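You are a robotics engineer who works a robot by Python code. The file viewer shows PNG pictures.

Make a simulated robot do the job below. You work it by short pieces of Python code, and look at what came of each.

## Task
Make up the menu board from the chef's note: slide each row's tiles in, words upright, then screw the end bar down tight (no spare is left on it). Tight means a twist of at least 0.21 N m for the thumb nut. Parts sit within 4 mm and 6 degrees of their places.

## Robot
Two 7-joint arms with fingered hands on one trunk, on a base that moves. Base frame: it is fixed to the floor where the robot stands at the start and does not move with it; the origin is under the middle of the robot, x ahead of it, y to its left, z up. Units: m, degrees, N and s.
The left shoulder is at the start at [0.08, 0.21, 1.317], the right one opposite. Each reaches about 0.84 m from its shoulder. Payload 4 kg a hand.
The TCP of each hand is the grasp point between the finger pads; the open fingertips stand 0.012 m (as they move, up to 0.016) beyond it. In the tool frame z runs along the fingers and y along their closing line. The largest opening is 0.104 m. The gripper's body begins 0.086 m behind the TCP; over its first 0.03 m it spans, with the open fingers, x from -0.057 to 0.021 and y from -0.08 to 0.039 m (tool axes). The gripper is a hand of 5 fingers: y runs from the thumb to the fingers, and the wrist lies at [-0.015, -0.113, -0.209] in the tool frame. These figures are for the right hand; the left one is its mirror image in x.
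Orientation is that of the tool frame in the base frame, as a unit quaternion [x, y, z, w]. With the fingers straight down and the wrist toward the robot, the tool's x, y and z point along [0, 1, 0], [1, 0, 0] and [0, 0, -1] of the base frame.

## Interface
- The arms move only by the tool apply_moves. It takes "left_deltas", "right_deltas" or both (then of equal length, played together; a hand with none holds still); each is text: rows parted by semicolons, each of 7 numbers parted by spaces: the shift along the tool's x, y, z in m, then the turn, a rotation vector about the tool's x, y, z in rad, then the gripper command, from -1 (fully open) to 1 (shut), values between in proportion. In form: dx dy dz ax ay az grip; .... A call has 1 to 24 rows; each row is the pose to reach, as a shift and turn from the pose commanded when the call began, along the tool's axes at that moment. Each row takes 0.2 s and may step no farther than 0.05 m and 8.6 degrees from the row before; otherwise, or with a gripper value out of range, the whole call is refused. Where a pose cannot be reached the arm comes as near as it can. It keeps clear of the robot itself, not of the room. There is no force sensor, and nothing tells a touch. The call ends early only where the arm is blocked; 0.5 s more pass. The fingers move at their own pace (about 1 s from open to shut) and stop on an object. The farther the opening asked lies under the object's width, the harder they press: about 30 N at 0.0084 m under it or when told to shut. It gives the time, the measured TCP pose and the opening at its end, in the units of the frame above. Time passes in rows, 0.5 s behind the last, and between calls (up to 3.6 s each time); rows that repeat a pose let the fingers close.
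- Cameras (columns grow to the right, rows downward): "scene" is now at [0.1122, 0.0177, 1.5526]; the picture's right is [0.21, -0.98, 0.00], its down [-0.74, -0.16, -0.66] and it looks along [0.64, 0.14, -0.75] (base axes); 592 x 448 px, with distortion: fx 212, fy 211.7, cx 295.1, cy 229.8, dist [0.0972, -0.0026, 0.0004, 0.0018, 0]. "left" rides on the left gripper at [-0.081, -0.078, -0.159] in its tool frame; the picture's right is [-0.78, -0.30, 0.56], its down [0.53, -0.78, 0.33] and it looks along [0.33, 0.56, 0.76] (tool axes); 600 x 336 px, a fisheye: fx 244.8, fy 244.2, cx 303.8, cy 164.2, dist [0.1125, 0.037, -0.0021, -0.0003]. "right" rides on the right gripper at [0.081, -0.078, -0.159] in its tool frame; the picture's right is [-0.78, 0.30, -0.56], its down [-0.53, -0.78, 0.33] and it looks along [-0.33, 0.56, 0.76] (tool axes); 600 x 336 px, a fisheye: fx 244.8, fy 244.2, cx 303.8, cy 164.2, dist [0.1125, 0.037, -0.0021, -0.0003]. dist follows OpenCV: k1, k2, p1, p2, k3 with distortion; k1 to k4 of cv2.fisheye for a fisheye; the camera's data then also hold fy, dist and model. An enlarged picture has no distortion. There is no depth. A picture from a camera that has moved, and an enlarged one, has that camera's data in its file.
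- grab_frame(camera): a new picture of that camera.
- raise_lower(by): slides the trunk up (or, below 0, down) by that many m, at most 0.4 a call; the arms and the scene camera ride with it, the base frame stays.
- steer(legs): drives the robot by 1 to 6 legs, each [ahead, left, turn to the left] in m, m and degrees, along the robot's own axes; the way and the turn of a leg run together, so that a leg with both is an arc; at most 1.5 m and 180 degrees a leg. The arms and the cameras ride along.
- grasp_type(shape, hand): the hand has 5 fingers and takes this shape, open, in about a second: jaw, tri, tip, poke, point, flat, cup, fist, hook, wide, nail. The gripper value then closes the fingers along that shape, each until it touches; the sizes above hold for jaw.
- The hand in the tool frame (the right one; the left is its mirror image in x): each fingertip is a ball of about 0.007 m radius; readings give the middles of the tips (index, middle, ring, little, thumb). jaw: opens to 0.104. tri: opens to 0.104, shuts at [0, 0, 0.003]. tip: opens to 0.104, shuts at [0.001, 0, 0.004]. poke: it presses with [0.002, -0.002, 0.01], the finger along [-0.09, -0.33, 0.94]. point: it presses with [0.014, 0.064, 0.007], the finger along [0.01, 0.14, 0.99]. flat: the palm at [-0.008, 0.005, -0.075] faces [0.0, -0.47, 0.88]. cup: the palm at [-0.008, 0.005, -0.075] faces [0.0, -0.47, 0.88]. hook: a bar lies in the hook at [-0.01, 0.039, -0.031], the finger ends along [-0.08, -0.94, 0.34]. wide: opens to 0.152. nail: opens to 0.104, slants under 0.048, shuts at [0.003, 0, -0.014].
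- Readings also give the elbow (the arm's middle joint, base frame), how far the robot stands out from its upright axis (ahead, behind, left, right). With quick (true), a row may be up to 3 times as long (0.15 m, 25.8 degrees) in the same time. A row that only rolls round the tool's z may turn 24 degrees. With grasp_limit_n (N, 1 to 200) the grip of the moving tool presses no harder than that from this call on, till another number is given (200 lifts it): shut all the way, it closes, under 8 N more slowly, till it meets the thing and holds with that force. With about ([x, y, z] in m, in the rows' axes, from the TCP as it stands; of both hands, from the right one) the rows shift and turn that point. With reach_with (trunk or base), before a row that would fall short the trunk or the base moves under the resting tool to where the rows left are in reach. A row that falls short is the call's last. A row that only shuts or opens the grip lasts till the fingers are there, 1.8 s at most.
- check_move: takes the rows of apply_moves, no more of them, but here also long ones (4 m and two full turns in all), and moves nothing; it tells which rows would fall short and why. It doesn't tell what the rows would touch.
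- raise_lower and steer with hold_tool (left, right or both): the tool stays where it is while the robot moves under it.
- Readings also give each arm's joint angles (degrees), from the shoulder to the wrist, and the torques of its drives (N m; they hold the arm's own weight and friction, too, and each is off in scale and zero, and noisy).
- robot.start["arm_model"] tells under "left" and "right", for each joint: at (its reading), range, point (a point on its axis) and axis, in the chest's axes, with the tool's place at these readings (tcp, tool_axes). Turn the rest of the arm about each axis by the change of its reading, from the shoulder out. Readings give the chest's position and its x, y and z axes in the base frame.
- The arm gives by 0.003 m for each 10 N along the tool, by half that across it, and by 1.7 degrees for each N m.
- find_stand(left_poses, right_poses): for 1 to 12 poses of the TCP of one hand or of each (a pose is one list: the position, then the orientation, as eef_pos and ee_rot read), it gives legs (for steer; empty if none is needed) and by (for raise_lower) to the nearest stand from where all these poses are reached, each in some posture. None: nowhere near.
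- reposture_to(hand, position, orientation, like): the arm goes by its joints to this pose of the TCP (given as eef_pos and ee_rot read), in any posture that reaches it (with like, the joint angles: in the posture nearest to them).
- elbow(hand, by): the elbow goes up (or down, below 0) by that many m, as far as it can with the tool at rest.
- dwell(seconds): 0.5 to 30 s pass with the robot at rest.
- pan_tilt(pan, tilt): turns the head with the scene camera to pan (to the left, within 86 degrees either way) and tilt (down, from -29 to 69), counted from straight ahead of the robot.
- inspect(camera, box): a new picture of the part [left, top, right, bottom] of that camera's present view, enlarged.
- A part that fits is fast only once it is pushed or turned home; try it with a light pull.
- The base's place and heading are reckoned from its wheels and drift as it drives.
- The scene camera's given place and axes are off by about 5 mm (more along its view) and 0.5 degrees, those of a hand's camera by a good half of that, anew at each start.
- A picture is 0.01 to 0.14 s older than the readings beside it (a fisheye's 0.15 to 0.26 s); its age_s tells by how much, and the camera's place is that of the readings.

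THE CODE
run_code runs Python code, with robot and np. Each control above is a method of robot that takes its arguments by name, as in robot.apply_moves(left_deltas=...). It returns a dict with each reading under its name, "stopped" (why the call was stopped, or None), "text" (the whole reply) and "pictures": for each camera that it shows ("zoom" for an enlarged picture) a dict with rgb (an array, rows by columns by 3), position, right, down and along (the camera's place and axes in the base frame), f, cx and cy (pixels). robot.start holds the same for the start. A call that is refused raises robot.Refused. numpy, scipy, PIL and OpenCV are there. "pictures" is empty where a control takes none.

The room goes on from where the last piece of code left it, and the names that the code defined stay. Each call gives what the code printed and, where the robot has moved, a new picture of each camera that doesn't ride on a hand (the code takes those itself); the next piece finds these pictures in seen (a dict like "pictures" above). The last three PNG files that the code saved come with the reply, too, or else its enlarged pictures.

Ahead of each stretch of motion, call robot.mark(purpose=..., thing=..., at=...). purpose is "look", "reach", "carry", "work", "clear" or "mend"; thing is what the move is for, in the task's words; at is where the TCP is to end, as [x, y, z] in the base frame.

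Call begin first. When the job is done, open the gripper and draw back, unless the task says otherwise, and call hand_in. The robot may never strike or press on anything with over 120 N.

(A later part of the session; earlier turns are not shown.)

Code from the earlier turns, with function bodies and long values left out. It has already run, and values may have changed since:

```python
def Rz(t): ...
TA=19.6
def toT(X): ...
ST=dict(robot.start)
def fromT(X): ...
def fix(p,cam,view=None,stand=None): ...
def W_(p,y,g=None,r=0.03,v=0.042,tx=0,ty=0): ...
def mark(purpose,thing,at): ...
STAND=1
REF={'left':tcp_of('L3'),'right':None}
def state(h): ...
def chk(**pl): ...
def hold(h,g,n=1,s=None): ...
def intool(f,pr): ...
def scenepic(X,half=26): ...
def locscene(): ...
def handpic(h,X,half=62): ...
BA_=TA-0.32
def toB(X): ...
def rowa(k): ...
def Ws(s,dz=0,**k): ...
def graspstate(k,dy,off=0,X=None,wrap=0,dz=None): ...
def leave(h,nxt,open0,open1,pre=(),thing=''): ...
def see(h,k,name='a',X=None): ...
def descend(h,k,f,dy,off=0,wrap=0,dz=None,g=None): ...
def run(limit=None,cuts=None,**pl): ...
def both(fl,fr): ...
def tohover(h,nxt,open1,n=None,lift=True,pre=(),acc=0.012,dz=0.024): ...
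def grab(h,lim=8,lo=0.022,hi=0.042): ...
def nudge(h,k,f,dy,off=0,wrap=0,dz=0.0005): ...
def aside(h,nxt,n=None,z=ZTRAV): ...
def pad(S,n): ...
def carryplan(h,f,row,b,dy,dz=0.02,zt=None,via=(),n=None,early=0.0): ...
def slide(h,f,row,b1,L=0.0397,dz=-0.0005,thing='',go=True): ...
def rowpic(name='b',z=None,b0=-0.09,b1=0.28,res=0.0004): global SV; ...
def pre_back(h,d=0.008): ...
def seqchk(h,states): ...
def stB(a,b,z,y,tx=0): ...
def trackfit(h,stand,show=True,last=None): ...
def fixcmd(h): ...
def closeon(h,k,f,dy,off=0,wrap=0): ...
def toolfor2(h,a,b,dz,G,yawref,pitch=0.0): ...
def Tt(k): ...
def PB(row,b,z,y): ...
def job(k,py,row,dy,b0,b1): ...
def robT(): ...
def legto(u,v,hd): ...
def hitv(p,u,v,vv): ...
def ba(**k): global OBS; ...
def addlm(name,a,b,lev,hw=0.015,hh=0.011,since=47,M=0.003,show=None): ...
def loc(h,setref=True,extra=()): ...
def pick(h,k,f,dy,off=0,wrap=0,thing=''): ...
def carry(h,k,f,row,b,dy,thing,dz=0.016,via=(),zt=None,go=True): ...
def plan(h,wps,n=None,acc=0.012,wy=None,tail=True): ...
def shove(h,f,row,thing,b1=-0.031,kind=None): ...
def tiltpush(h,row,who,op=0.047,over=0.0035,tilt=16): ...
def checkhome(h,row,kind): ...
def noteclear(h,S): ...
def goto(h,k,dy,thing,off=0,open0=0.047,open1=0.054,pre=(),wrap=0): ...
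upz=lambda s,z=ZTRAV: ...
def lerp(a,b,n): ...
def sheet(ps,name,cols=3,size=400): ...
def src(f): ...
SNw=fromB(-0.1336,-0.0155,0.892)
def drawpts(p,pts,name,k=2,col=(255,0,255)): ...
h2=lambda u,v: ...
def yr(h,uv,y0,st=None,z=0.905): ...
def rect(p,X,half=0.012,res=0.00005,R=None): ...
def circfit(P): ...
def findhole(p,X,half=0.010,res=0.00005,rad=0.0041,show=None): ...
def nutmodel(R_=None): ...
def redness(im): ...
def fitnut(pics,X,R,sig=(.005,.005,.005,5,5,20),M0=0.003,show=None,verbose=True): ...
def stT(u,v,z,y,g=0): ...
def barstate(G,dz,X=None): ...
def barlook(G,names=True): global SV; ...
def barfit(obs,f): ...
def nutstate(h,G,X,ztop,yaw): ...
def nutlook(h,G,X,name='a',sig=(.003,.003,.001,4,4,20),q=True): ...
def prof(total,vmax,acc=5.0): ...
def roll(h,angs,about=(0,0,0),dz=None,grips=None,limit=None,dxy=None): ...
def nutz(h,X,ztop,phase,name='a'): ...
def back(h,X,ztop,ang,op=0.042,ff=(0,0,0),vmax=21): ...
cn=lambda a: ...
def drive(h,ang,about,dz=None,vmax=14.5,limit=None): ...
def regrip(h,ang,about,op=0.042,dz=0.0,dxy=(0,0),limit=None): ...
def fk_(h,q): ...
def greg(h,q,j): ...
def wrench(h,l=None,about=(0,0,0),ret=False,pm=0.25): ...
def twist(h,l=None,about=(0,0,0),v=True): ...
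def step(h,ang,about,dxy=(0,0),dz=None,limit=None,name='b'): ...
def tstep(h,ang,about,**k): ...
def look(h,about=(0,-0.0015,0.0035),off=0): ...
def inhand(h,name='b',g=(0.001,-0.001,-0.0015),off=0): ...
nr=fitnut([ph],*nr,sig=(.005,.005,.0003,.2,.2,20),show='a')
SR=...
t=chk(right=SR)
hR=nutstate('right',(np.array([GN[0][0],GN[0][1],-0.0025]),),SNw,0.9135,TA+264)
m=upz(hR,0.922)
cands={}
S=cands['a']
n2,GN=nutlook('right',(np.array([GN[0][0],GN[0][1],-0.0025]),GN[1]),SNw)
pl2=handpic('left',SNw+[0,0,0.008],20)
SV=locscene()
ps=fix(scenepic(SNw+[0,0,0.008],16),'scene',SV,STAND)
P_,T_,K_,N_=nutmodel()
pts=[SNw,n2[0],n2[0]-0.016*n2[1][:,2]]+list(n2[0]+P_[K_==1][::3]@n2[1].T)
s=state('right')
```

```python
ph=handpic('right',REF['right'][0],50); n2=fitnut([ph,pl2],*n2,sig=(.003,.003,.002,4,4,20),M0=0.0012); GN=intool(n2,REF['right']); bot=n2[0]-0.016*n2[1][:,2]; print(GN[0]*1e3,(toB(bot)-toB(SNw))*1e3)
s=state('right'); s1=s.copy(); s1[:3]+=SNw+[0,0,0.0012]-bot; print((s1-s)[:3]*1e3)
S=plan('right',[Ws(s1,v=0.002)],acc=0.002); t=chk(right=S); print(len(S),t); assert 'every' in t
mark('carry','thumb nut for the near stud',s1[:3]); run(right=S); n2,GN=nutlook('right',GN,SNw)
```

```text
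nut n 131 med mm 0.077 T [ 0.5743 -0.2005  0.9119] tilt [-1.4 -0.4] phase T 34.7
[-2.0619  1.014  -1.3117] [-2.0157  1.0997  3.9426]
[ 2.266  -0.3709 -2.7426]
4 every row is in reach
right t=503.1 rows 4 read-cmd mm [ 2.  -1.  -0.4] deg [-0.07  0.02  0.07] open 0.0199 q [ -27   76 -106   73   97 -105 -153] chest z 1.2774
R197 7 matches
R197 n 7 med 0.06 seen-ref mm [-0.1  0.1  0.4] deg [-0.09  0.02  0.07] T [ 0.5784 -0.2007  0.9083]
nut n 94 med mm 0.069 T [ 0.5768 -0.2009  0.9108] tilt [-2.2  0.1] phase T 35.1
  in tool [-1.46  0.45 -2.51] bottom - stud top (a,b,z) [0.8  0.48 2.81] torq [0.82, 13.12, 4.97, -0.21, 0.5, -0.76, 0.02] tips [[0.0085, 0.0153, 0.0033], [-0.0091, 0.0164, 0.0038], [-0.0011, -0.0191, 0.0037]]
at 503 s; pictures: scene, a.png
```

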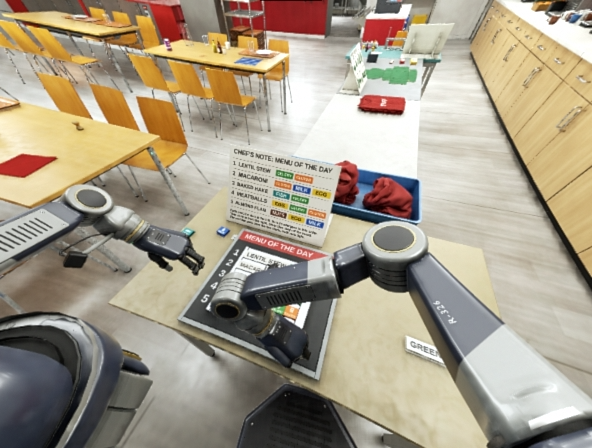

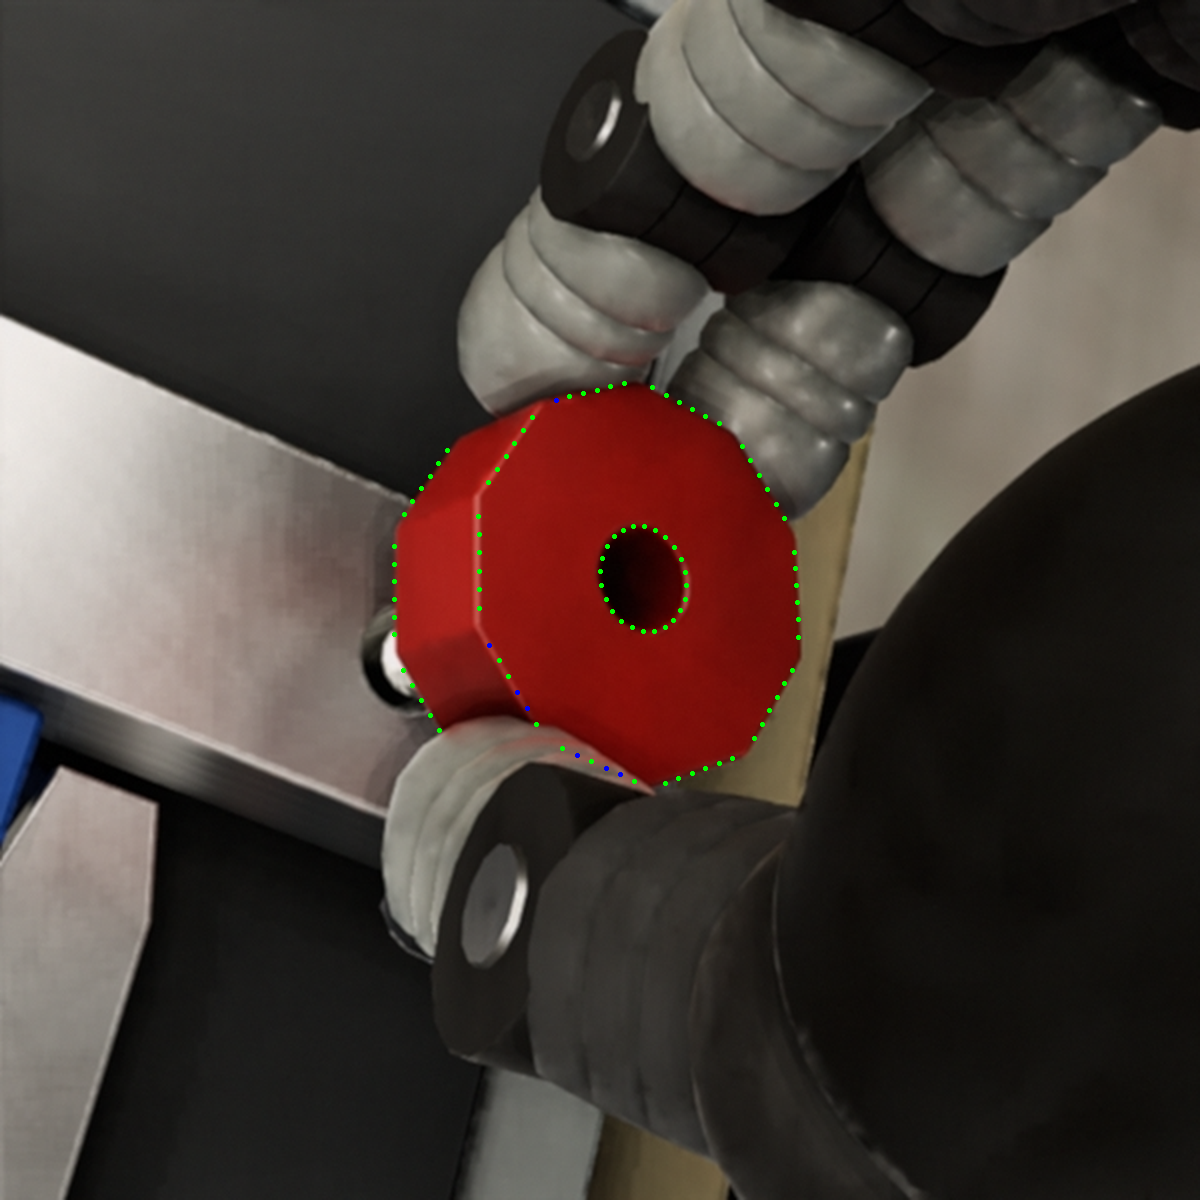

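```python
s=state('right'); s1=s.copy(); s1[2]=0.8953; s1[:3]+=Rz(np.radians(BA_))@np.array([-0.0003,-0.0002,0])
S=plan('right',[Ws(s1,v=0.0025)],acc=0.002); t=chk(right=S); print(len(S),t); assert 'every' in t
mark('carry','thumb nut for the near stud',s1[:3]); run(right=S); twist('right')
zt,phs=nutz('right',SNw,0.8984,35); print(np.array(ST['right_fingertips'])[[0,1,4]].tolist())
```

```text
8 every row is in reach
right t=504.9 rows 8 read-cmd mm [ 1.3 -0.7  0.5] deg [ 0.14 -0.1  -0.13] open 0.0204 q [ -28   75 -107   72   96 -103 -154] chest z 1.2778
  t 504.9 F [-0.8  0.8  4.2] twist -0.047 +- 0.031 e [ 0.27 -1.43 -0.75 -0.4   0.08  0.37 -0.1 ]
R198 4 matches
R198 n 4 med 0.05 seen-ref mm [ 0.3 -0.1  0.7] deg [ 0.07 -0.06  0.03] T [ 0.5783 -0.2011  0.896 ]
nut n 93 med mm 0.077 T [ 0.5768 -0.2014  0.8983] tilt [0.1 0.2] phase T 34.7
  top 0.8983 gap to bar mm 4.02 in tool [-1.4   0.51 -2.36] flat off deg -4.6 torq [0.97, 11.76, 4.32, -0.51, 0.57, -0.36, -0.09]
[[0.0085, 0.0153, 0.0033], [-0.0086, 0.0158, 0.0025], [0.0001, -0.0187, 0.0029]]
at 505 s; pictures: scene, a.png
```

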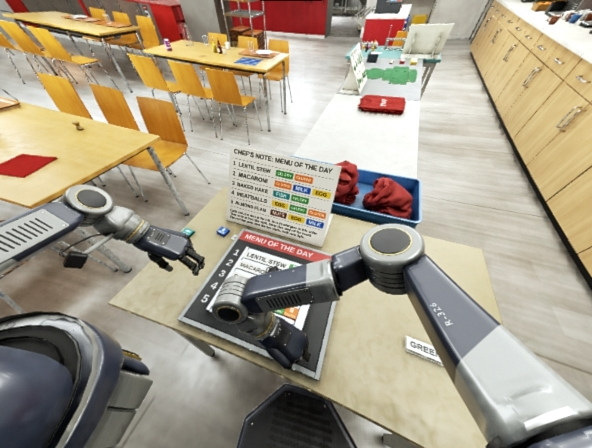

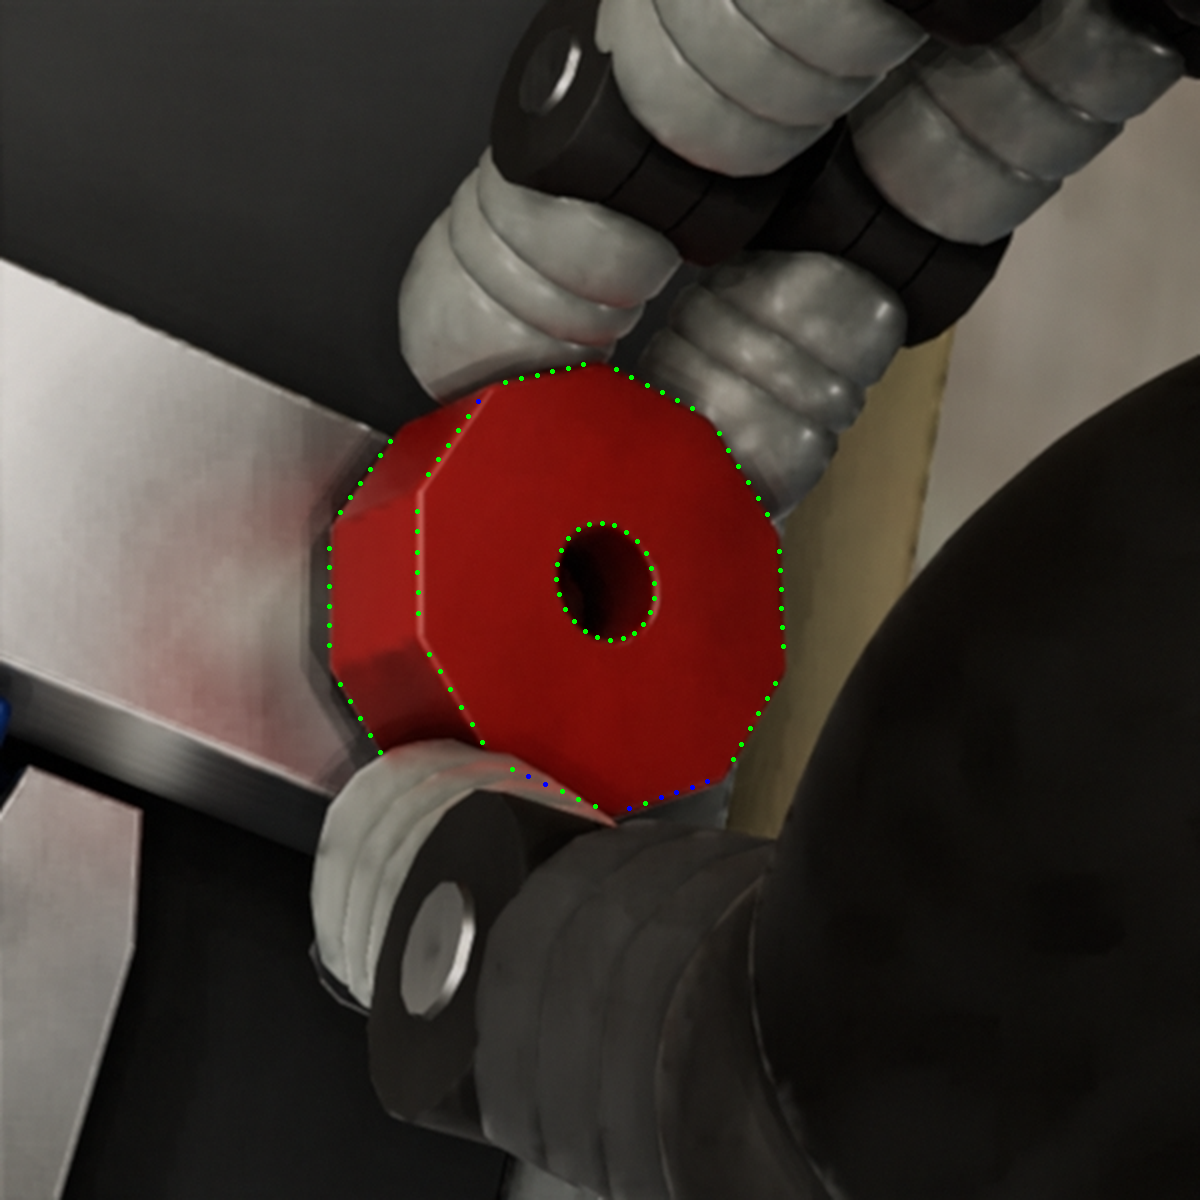

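```python
AB=(-0.0012,0.0005,0); mark('work','thumb nut on the near stud',state('right')[:3])
drive('right',250,AB,dz=0.0009); twist('right',about=AB); fo=inhand('right','b',g=(-0.0012,0.0005,-0.002)); TOT=250
```

```text
right t=509.3 rows 20 read-cmd mm [ 0.1  0.4 -0.3] deg [-0.09  0.27  0.32] open 0.0204 q [  28   -1 -104  111  -35  -95   62] yawT 14.0
  t 509.3 F [-3.7 -2.5  3. ] twist 0.030 +- 0.031 e [-0.05 -1.07 -0.1  -1.88  0.34 -1.19 -0.16]
  in tool [-0.74  0.68 -3.04] flat off -6.4
at 509 s; pictures: scene, b.png
```

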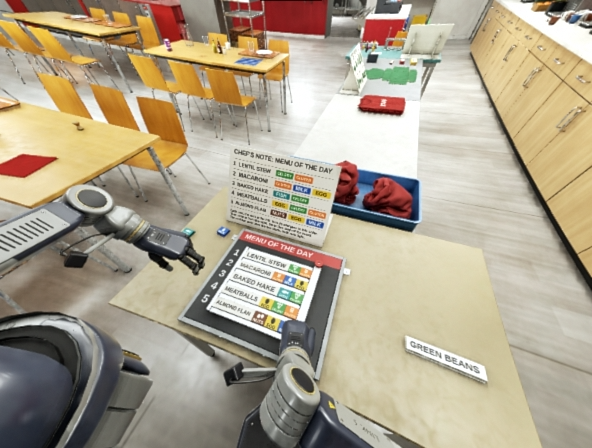

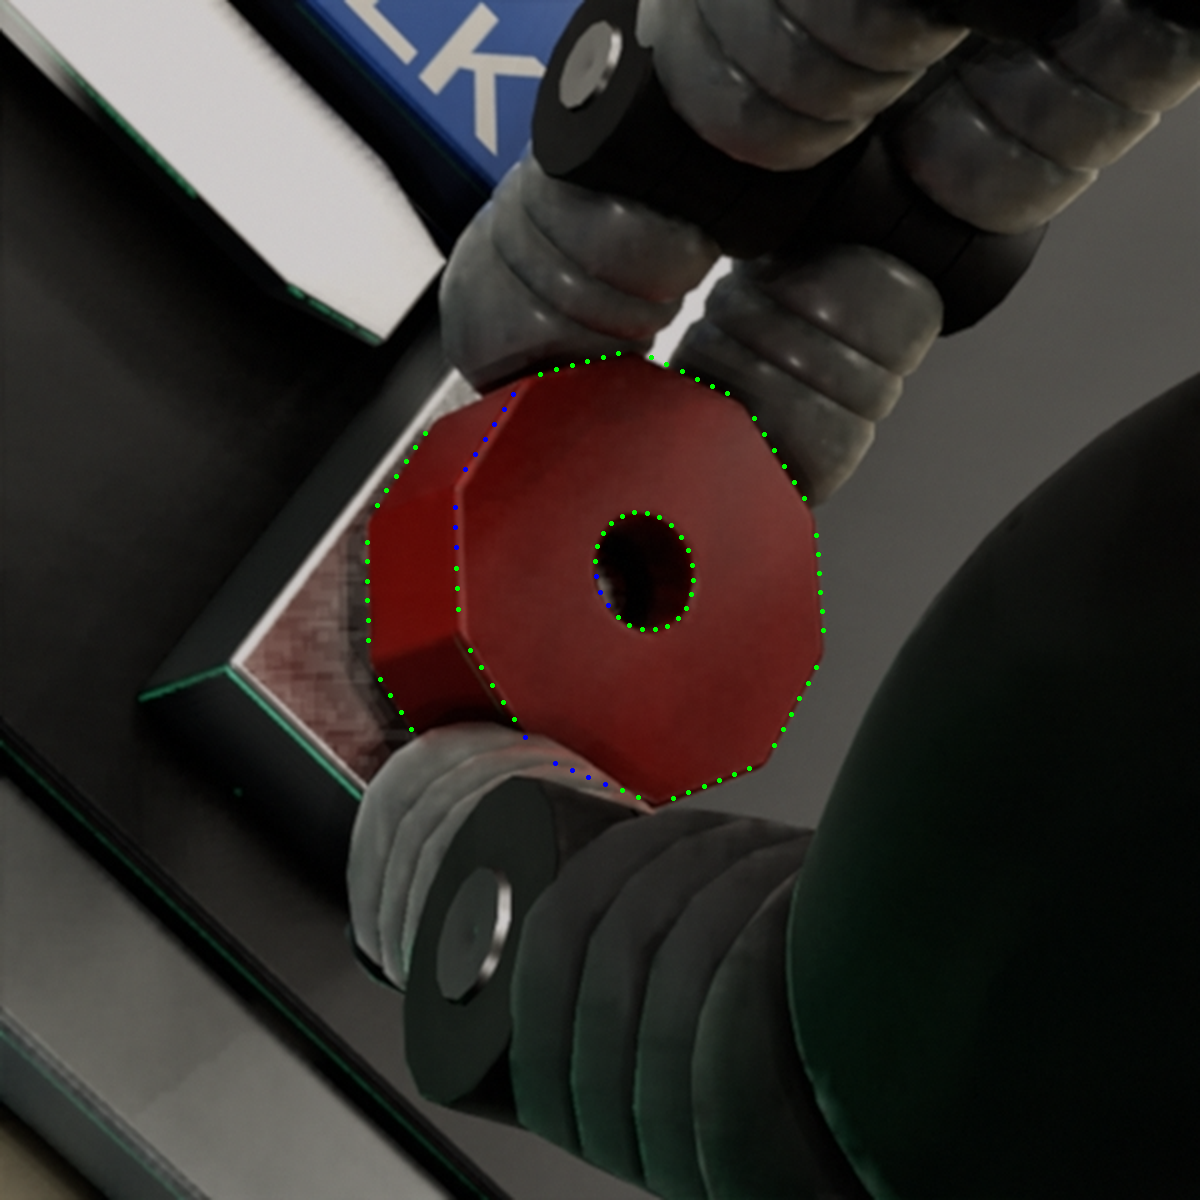

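```python
def canroll(h,ang):
    s=state(h); return seqchk(h,[np.r_[s[:3],s[3]-a,s[4:]] for a in prof(abs(ang),14.5)*np.sign(ang)])
t=canroll('right',-256); print(t); assert 'every' in t
regrip('right',256,AB,dz=-0.0018,limit=12)
zt,phs=nutz('right',SNw,0.8976,(state('right')[3]-TA-18)%36); twist('right',about=AB); print(canroll('right',252))
```

```text
every row is in reach
right t=515.5 rows 19 read-cmd mm [ 0.5 -0.9 -3.5] deg [-0.04 -0.02 -0.15] open 0.022 q [ -29   76 -109   73   96 -102 -158] yawT 270.0
R199 7 matches
R199 n 7 med 0.06 seen-ref mm [-0.1  0.2 -1.3] deg [ 0.06  0.18 -0.18] T [ 0.5781 -0.2007  0.8956]
nut n 81 med mm 0.089 T [ 0.5767 -0.2013  0.8977] tilt [0.1 0.2] phase T 1.8
  top 0.8977 gap to bar mm 3.44 in tool [-1.44  0.53 -2.16] flat off deg -1.7 torq [0.17, 13.14, 5.45, -0.35, 0.49, -0.57, -0.03]
  t 515.5 F [-0.6 -0.9 -0.3] twist -0.014 +- 0.031 e [-0.53 -0.05  0.44 -0.12  0.05  0.18 -0.04]
every row is in reach
at 516 s; pictures: scene, a.png
```

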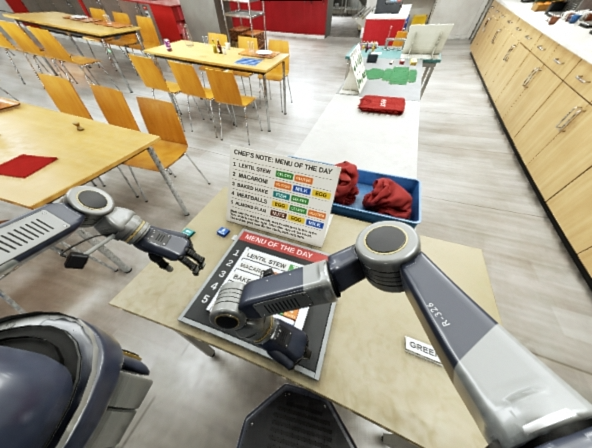

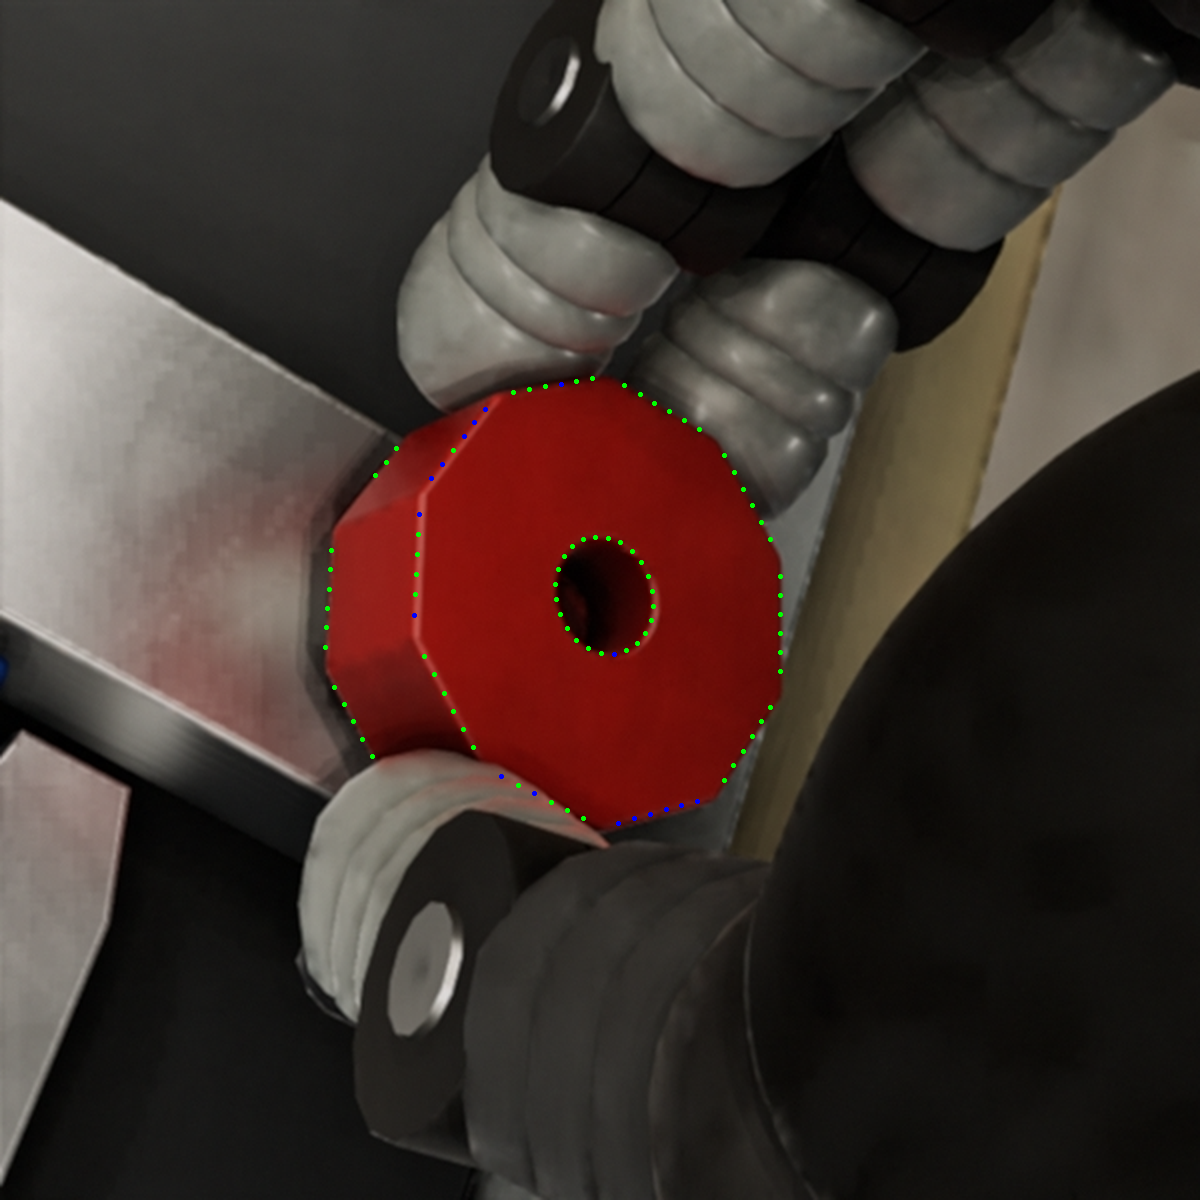

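```python
def cycle(h,X,ang=252,back=252):
    global zt,phs,TOT
    c=intool((np.r_[X[:2],zt],np.eye(3)),REF[h])[0]; z0=zt
    t=canroll(h,ang); assert 'every' in t,t
    drive(h,ang,AB,dz=0.0006); w=twist(h,about=AB); TOT+=ang
    t=canroll(h,-back); assert 'every' in t,t
    assert w[5]<0.13,'twist'
    e=np.clip(c-[AB[0],AB[1],-0.0013],-0.0015,0.0015)*0.6
    regrip(h,back,AB,dz=float(e[2]),dxy=(Rz(np.radians(-back))@np.r_[e[:2],0])[:2])
    zt,phs=nutz(h,X,zt-0.0007,(state(h)[3]-TA-18)%36); twist(h,about=AB)
    c=intool((np.r_[X[:2],zt],np.eye(3)),REF[h])[0]
    assert 0.0003<z0-zt<0.0011 and np.linalg.norm(c[:2]-AB[:2])<0.0025,'check'
AB=(-0.001,0.0003,0)
for i in range(3): cycle('right',SNw)
```

```text
right t=520.0 rows 20 read-cmd mm [ 1.2 -0.6 -1.4] deg [-0.41 -0.18  0.01] open 0.0212 q [  18    9 -100  112  -27  -98   67] yawT 17.7
  t 520.0 F [-5.3 -2.1  0.1] twist 0.007 +- 0.031 e [ 0.01 -0.75  0.49 -1.08 -0.05 -1.33 -0.21]
right t=526.5 rows 19 read-cmd mm [ 0.9 -1.9 -1.9] deg [-0.09 -0.44  0.11] open 0.0204 q [ -30   78 -111   73   98 -101 -158] yawT 270.0
R200 7 matches
R200 n 7 med 0.06 seen-ref mm [ 0.4 -0.8 -0.4] deg [-0.03 -0.3   0.01] T [ 0.578  -0.2019  0.8951]
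nut n 84 med mm 0.09 T [ 0.5767 -0.2013  0.897 ] tilt [-0.   0.1] phase T 5.8
  top 0.8970 gap to bar mm 2.71 in tool [-1.33 -0.58 -1.94] flat off deg -5.7 torq [0.13, 13.79, 5.68, -0.54, 0.48, -0.39, -0.06]
  t 526.5 F [-0.9 -2.  -0.8] twist -0.026 +- 0.031 e [-0.57  0.53  0.7  -0.14  0.04  0.37 -0.07]
right t=530.7 rows 20 read-cmd mm [2.2 1.8 1.3] deg [-0.38 -0.37  0.35] open 0.0193 q [  16   11 -100  112  -25  -98   68] yawT 17.7
  t 530.7 F [-0.6 -3.7 -1.3] twist 0.106 +- 0.031 e [-1.   -1.44 -0.61  0.19  0.5  -0.39  0.03]
right t=537.0 rows 19 read-cmd mm [-0.2  0.8  0. ] deg [-0.06  0.17 -0.32] open 0.0221 q [ -30   78 -112   73   99 -100 -158] yawT 270.0
R201 7 matches
R201 n 7 med 0.08 seen-ref mm [-1.6  1.1  1. ] deg [-0.01  0.27 -0.42] T [ 0.5767 -0.1999  0.8959]
nut n 85 med mm 0.099 T [ 0.5768 -0.2014  0.8964] tilt [-0.   0.1] phase T 8.2
  top 0.8964 gap to bar mm 2.11 in tool [ 0.09  1.5  -0.53] flat off deg -8.2 torq [0.37, 13.24, 5.2, -0.42, 0.5, -0.43, -0.03]
  t 537.0 F [-0.7 -1.   0.6] twist 0.004 +- 0.031 e [-0.33 -0.04  0.21  0.    0.05  0.32 -0.04]
right t=541.4 rows 20 read-cmd mm [ 2.6 -0.5 -1.6] deg [-0.52 -0.07  0.43] open 0.0202 q [ 16  12 -99 112 -24 -99  69] yawT 17.5
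  t 541.4 F [ 4.  -0.3  0.3] twist 0.048 +- 0.031 e [-1.21 -1.45 -0.59  0.12  0.38  0.82  0.17]
right t=547.6 rows 19 read-cmd mm [ 1.4 -2.2 -0.2] deg [-0.05  0.01  0.12] open 0.0209 q [ -30   78 -112   73   99 -100 -158] yawT 270.0
R202 6 matches
R202 n 6 med 0.05 seen-ref mm [ 0.9 -0.9 -0.8] deg [-0.08 -0.01  0.08] T [ 0.5778 -0.2018  0.894 ]
nut n 79 med mm 0.104 T [ 0.5767 -0.2013  0.8956] tilt [-0.1  0.1] phase T 9.1
  top 0.8956 gap to bar mm 1.31 in tool [-1.12 -0.46 -1.64] flat off deg -9.2 torq [0.44, 13.74, 5.39, -0.35, 0.44, -0.43, -0.02]
  t 547.6 F [-0.5 -1.5 -0.2] twist 0.008 +- 0.031 e [-0.26  0.46  0.4   0.1  -0.    0.31 -0.03]
at 548 s; pictures: scene, a.png
```

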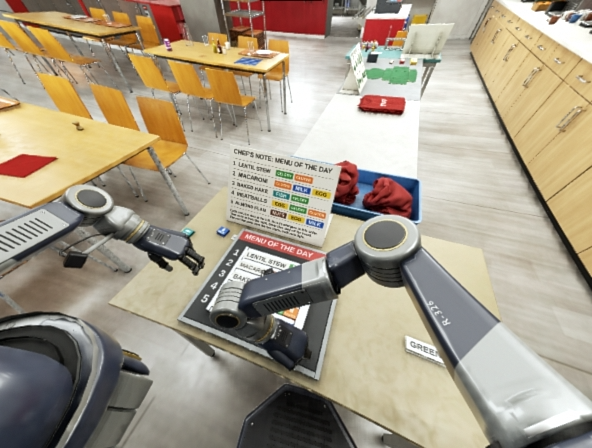

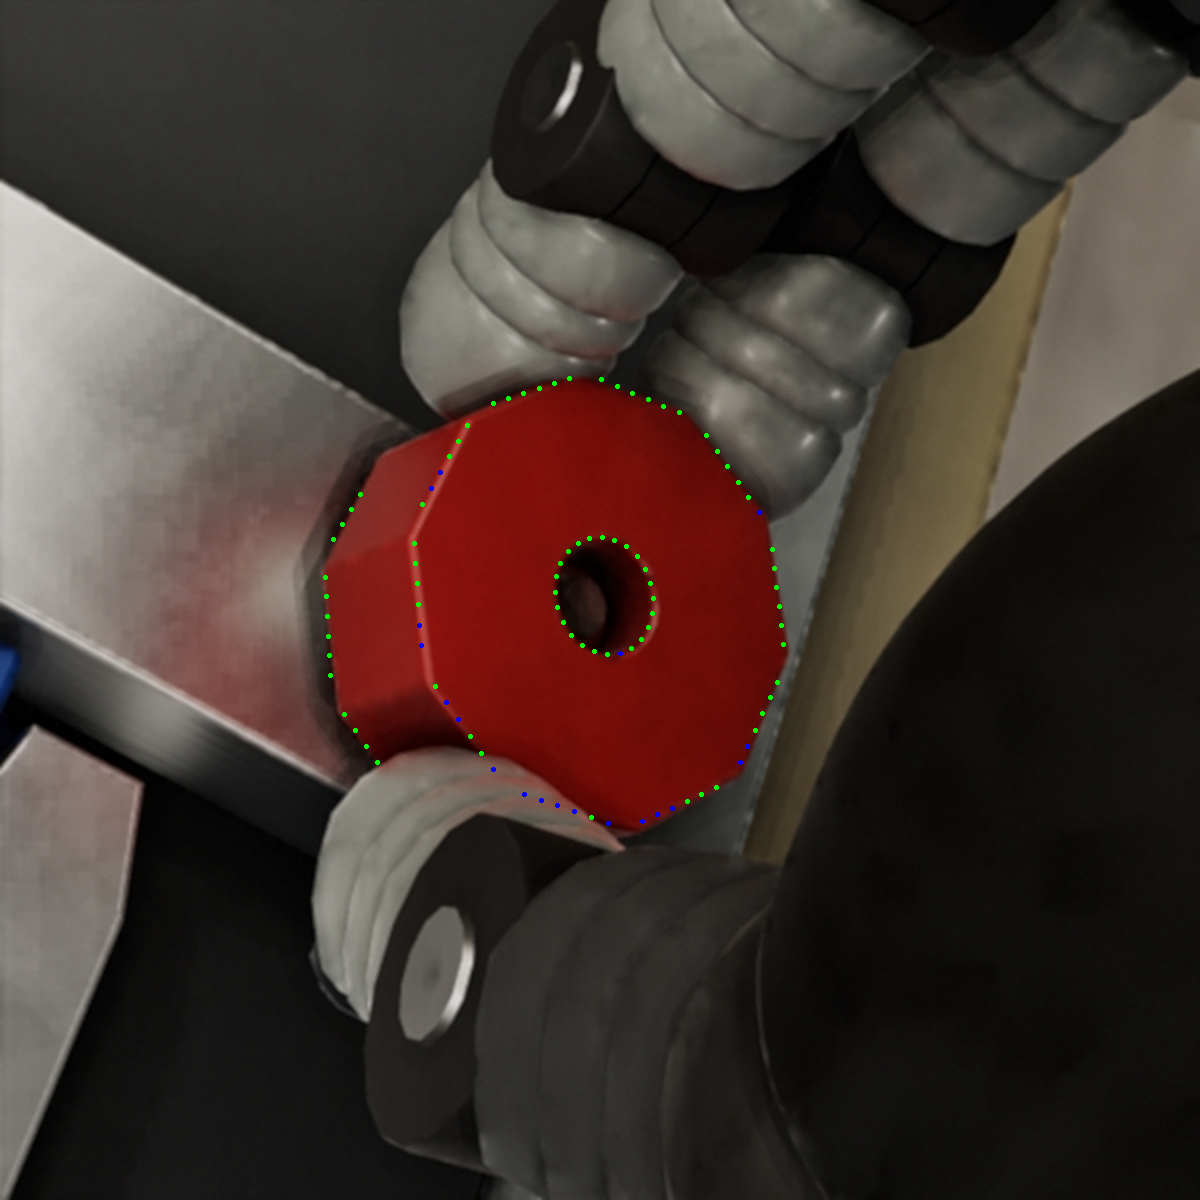

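```python
cycle('right',SNw,252,227)
```

```text
right t=552.1 rows 20 read-cmd mm [ 1.1  0.6 -0.6] deg [-0.18 -0.1  -0.  ] open 0.0206 q [  14   13 -100  112  -23  -99   70] yawT 17.8
  t 552.1 F [-3.3 -3.4 -1.5] twist 0.079 +- 0.031 e [-0.2  -0.96 -0.57 -0.01  0.26 -0.91 -0.08]
right t=558.5 rows 18 read-cmd mm [ 0.3 -2.   0.7] deg [ 0.19 -0.05  0.13] open 0.0173 q [ -24   77 -110   70  108  -96 -143] yawT 245.2
R203 6 matches
R203 n 6 med 0.07 seen-ref mm [ 0.4 -1.1  0.4] deg [ 0.15 -0.03 -0.02] T [ 0.5779 -0.203   0.894 ]
nut n 87 med mm 0.095 T [ 0.5767 -0.2013  0.8948] tilt [0. 0.] phase T 16.5
  top 0.8948 gap to bar mm 0.50 in tool [-1.85 -1.01 -0.78] flat off deg -5.4 torq [0.35, 14.24, 5.9, -1.09, 0.41, -0.09, -0.05]
  t 558.5 F [-0.7 -3.  -0.2] twist -0.004 +- 0.031 e [-0.35  0.92  0.7  -0.75 -0.25  0.55 -0.06]
at 558 s; pictures: scene, a.png
```

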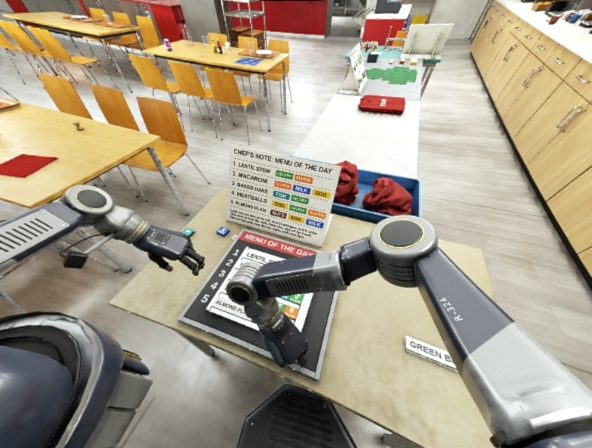

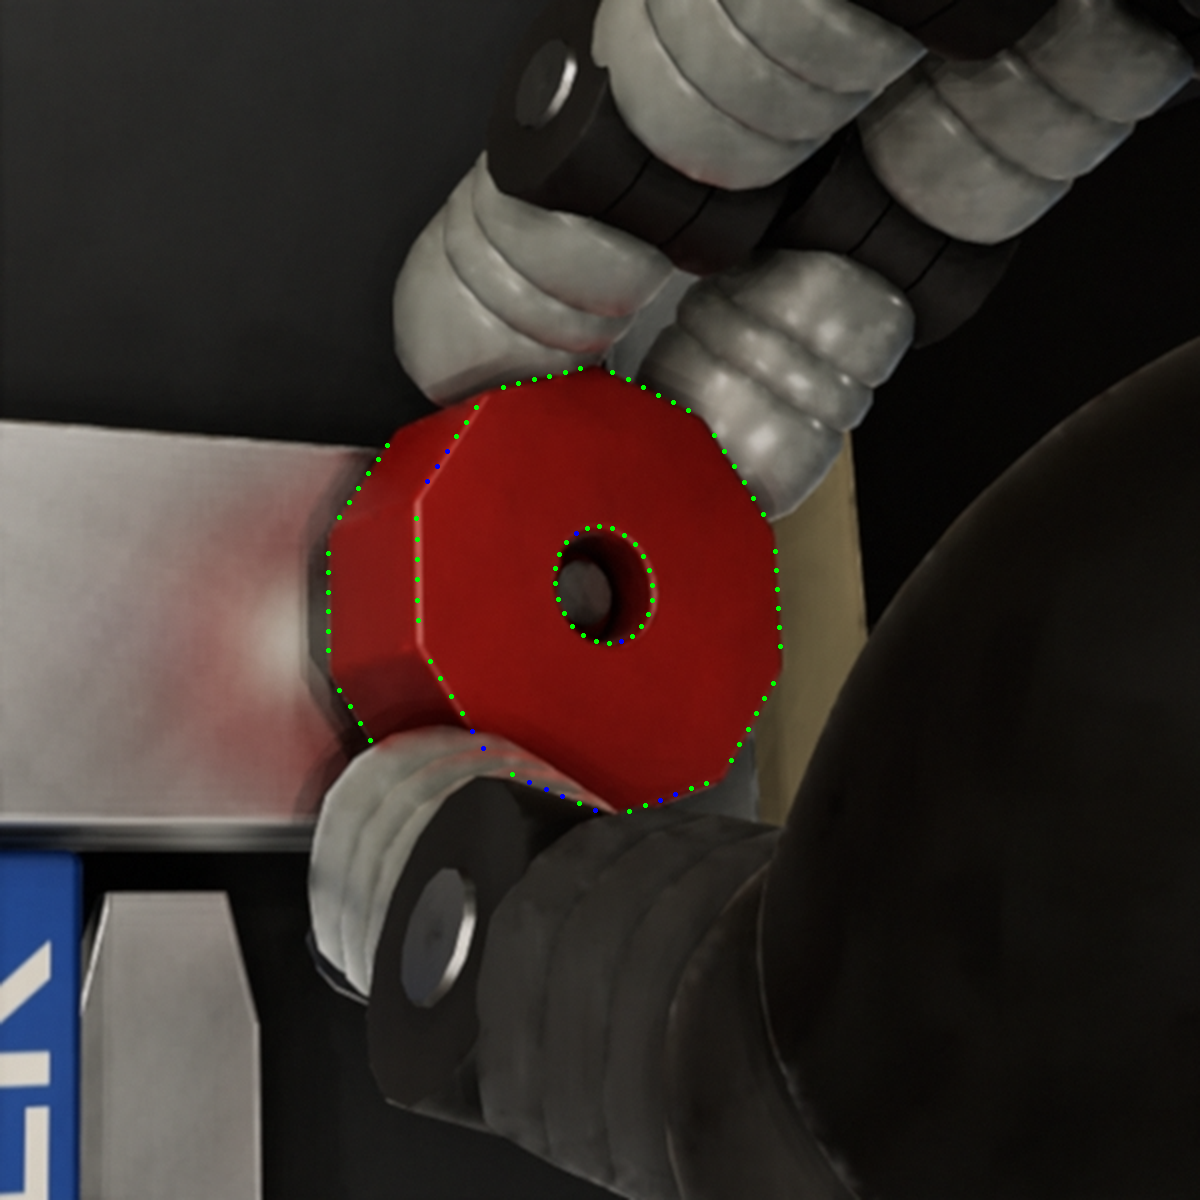

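```python
AB=(-0.0012,-0.0002,0); t=canroll('right',230); assert 'every' in t,t
drive('right',165,AB,dz=0.0005); w,fo=look('right',about=(AB[0],AB[1],0.0035))
for a in (35,28):
    if w[5]>0.13 or not -13<fo<8: break
    A=prof(a,12,5.0); roll('right',A,about=AB); w,fo=look('right',about=(AB[0],AB[1],0.0035))
```

```text
right t=561.8 rows 14 read-cmd mm [-0.4  2.4  0.5] deg [-0.39 -0.28 -0.08] open 0.0169 q [  29   52 -117  116   26  -54   33] yawT 79.7
  t 561.8 F [-1.9 -4.8 -0.2] twist 0.103 +- 0.033 e [ 0.97  1.25 -0.24 -0.95  0.1  -1.08 -0.04]
  tips [[0.0093, 0.0135, 0.0047], [-0.0083, 0.0157, 0.0039], [-0.0005, -0.0205, 0.0037]]
  in tool [-1.61 -1.19 -1.06] flat off -8.8
  nut phase 34.6
right t=563.2 rows 5 read-cmd mm [0.2 1.2 0.2] deg [-0.33 -0.24 -0.06] open 0.0169 q [  28   31 -115  118   -3  -82   60] yawT 44.8
  t 563.2 F [-2.9 -3.3 -0.5] twist 0.057 +- 0.031 e [ 0.84 -0.2  -0.55 -0.28  0.19 -0.93 -0.1 ]
  tips [[0.0087, 0.013, 0.0038], [-0.0086, 0.0145, 0.0045], [-0.0005, -0.0205, 0.0037]]
  in tool [-1.22 -1.44 -1.83] flat off -8.5
  nut phase 35.3
right t=565.7 rows 5 read-cmd mm [ 0.4  3.6 -0.6] deg [-0.1  -0.29 -0.04] open 0.0167 q [  12   13  -97  111  -23 -100   71] yawT 17.0
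  t 565.7 F [-1.5 -2.5 -0.5] twist 0.114 +- 0.031 e [-0.5  -1.21 -0.33 -0.17  0.31 -0.52  0.01]
  tips [[0.0086, 0.0116, 0.0038], [-0.0091, 0.0161, 0.0038], [-0.0005, -0.0205, 0.0037]]
  in tool [-1.63 -1.25 -1.19] flat off -9.8
  nut phase 8.8
at 566 s; pictures: scene, b.png
```

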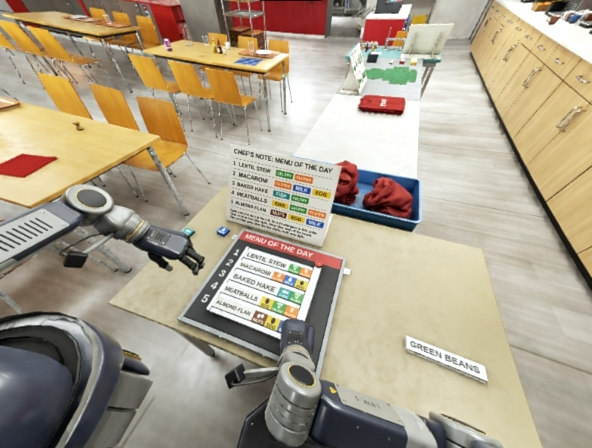

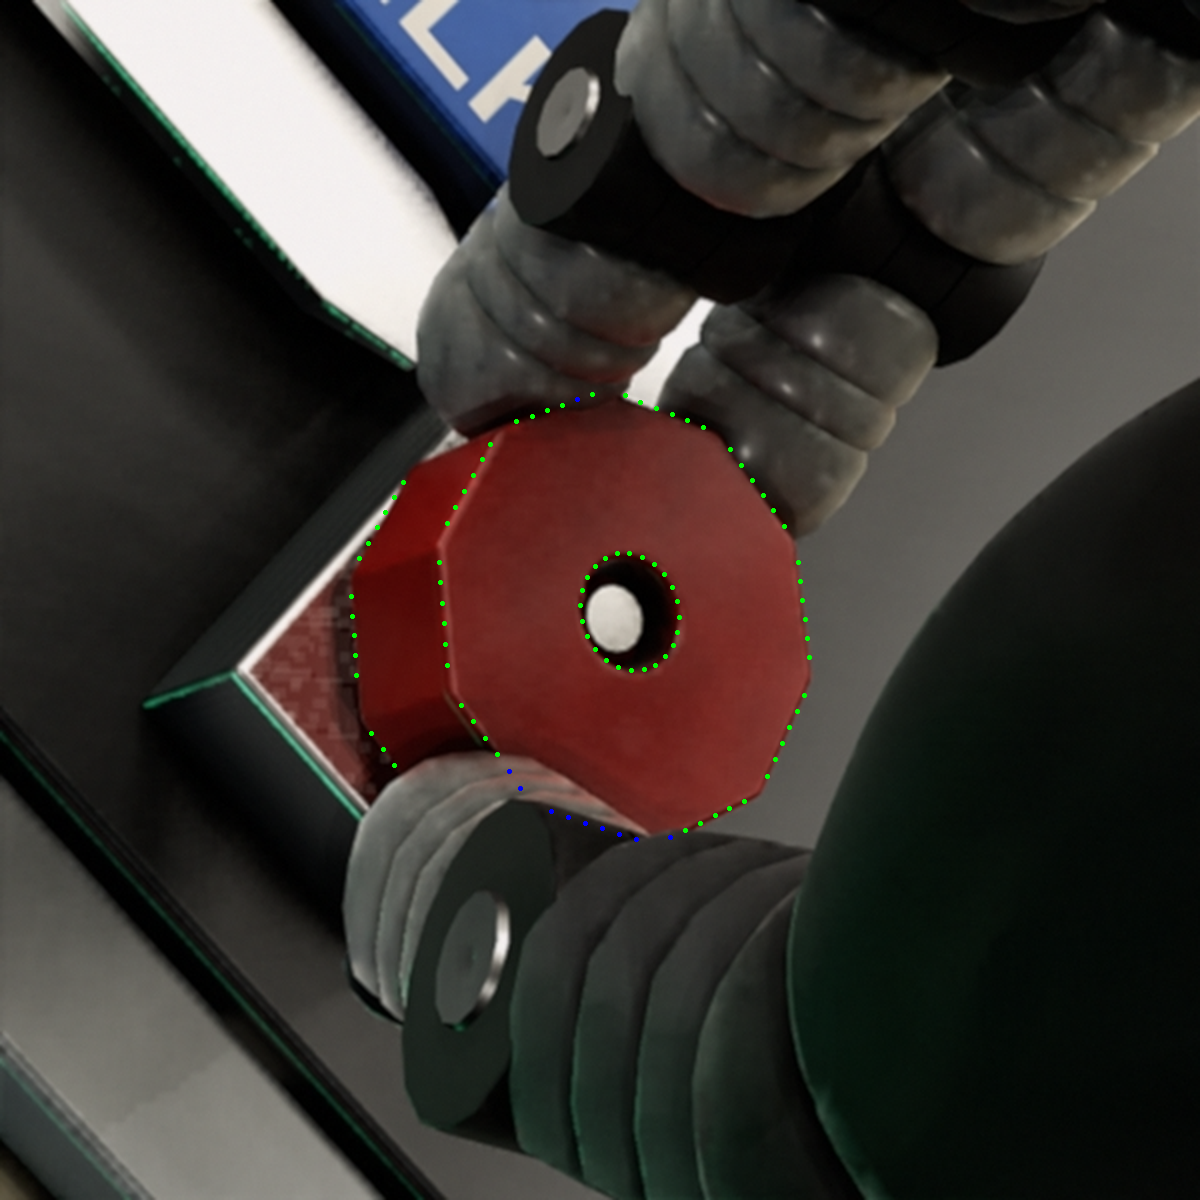

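```python
t=canroll('right',-192); assert 'every' in t,t
e=np.array([-0.0008,-0.0007,0]); regrip('right',192,AB,dz=0.0002,dxy=(Rz(np.radians(-192))@e)[:2],limit=17)
zt,phs=nutz('right',SNw,0.8943,8.8); twist('right',about=(AB[0],AB[1],0.0035)); print(np.array(ST['right_fingertips'])[[0,1,4]].tolist(),canroll('right',190))
```

```text
right t=571.5 rows 16 read-cmd mm [ 0.5 -1.2 -0.4] deg [-0.19 -0.1   0.37] open 0.0199 q [ -12   73 -105   72  112  -88 -118] yawT 208.9
R204 0 matches
R204 n 0 med 9.00 seen-ref mm [ 1.1 -1.6  0.4] deg [-0.3  -0.07  0.43] T [ 0.578  -0.2042  0.8937]
nut n 90 med mm 0.076 T [ 0.5767 -0.2017  0.8945] tilt [ 0.3 -0.1] phase T 10.3
  top 0.8945 gap to bar mm 0.20 in tool [-1.02  0.37 -1.18] flat off deg 0.8 torq [0.87, 13.76, 6.21, -0.67, 0.53, 0.1, -0.1]
  t 571.5 F [-1.2 -2.7 -0.2] twist -0.040 +- 0.031 e [ 0.17  1.02  0.61 -0.98 -0.37  0.48 -0.11]
[[0.009, 0.0148, 0.0044], [-0.0103, 0.0148, 0.004], [0.0007, -0.0187, 0.002]] every row is in reach
at 572 s; pictures: scene, a.png
```

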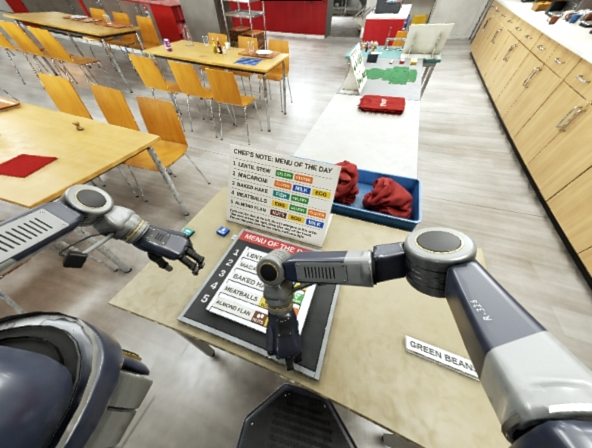

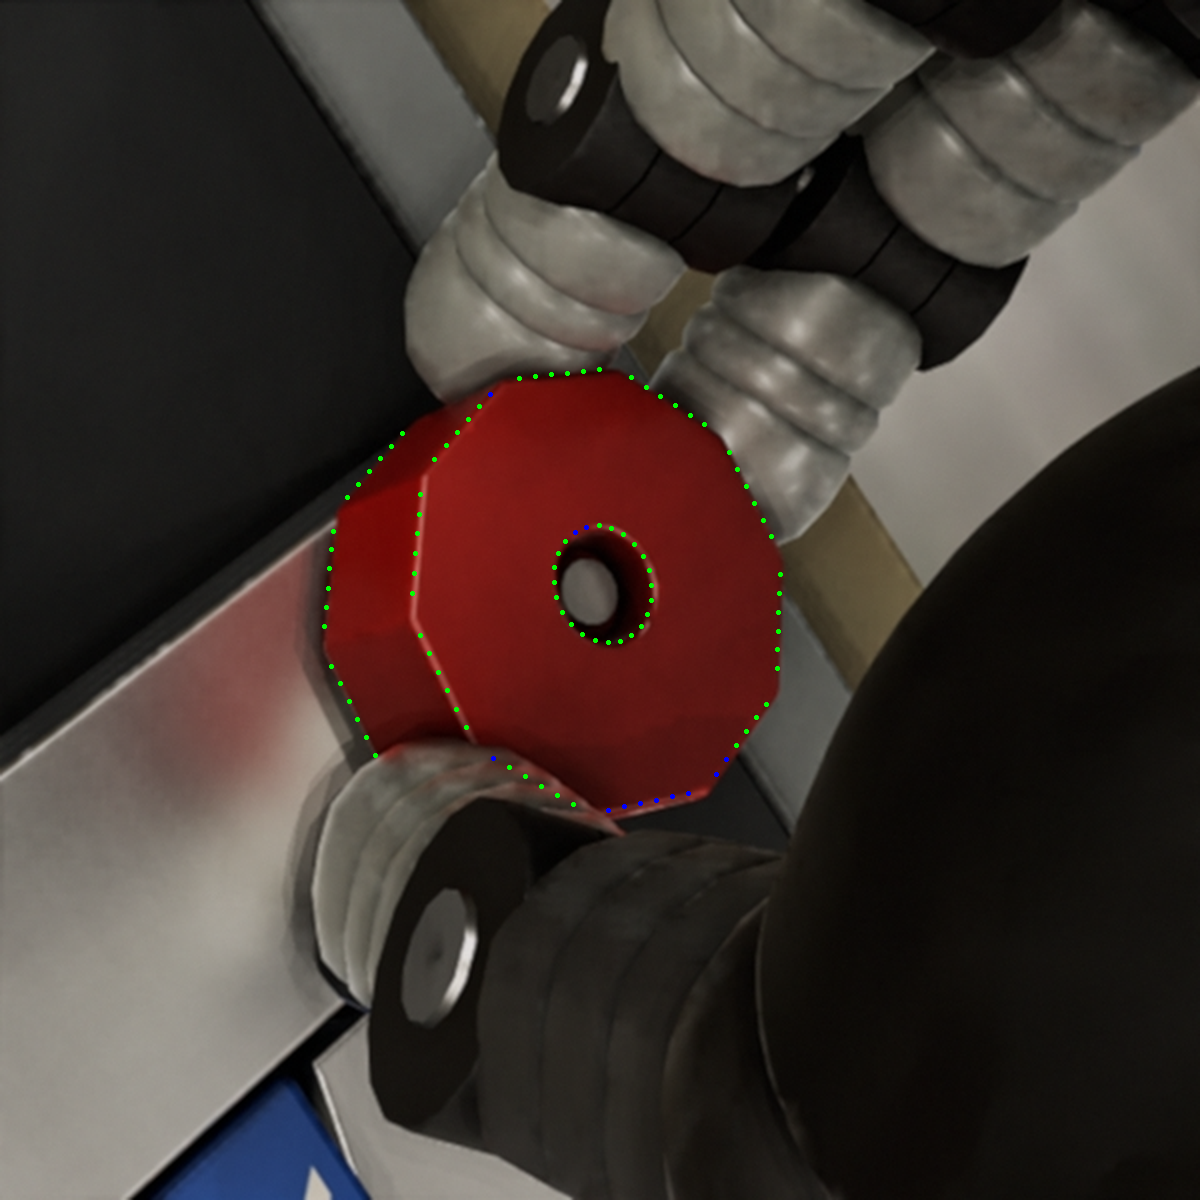

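```python
AB=(-0.001,0.0,0); AZ=(-0.001,0,0.0035)
roll('right',[0],about=AB) if False else None
for i in range(3):
    roll('right',prof(30,11,4.0),about=AB); w,fo=look('right',about=AZ)
    if w[5]>0.13 or not -8<fo<8: break
```

```text
right t=572.9 rows 5 read-cmd mm [ 0.5 -1.1 -0.5] deg [0.1  0.16 0.19] open 0.0184 q [   0   71 -105   81  112  -73  -96] yawT 179.2
  t 572.9 F [-4.2 -1.6 -0.6] twist 0.106 +- 0.031 e [ 0.12  0.71  1.81 -0.98 -0.18  1.08 -0.09]
  tips [[0.0091, 0.0141, 0.0047], [-0.0093, 0.0155, 0.0041], [-0.0021, -0.0192, 0.0018]]
  in tool [-1.28 -0.65 -2.67] flat off -8.1
  nut phase 25.3
at 573 s; pictures: scene, b.png
```

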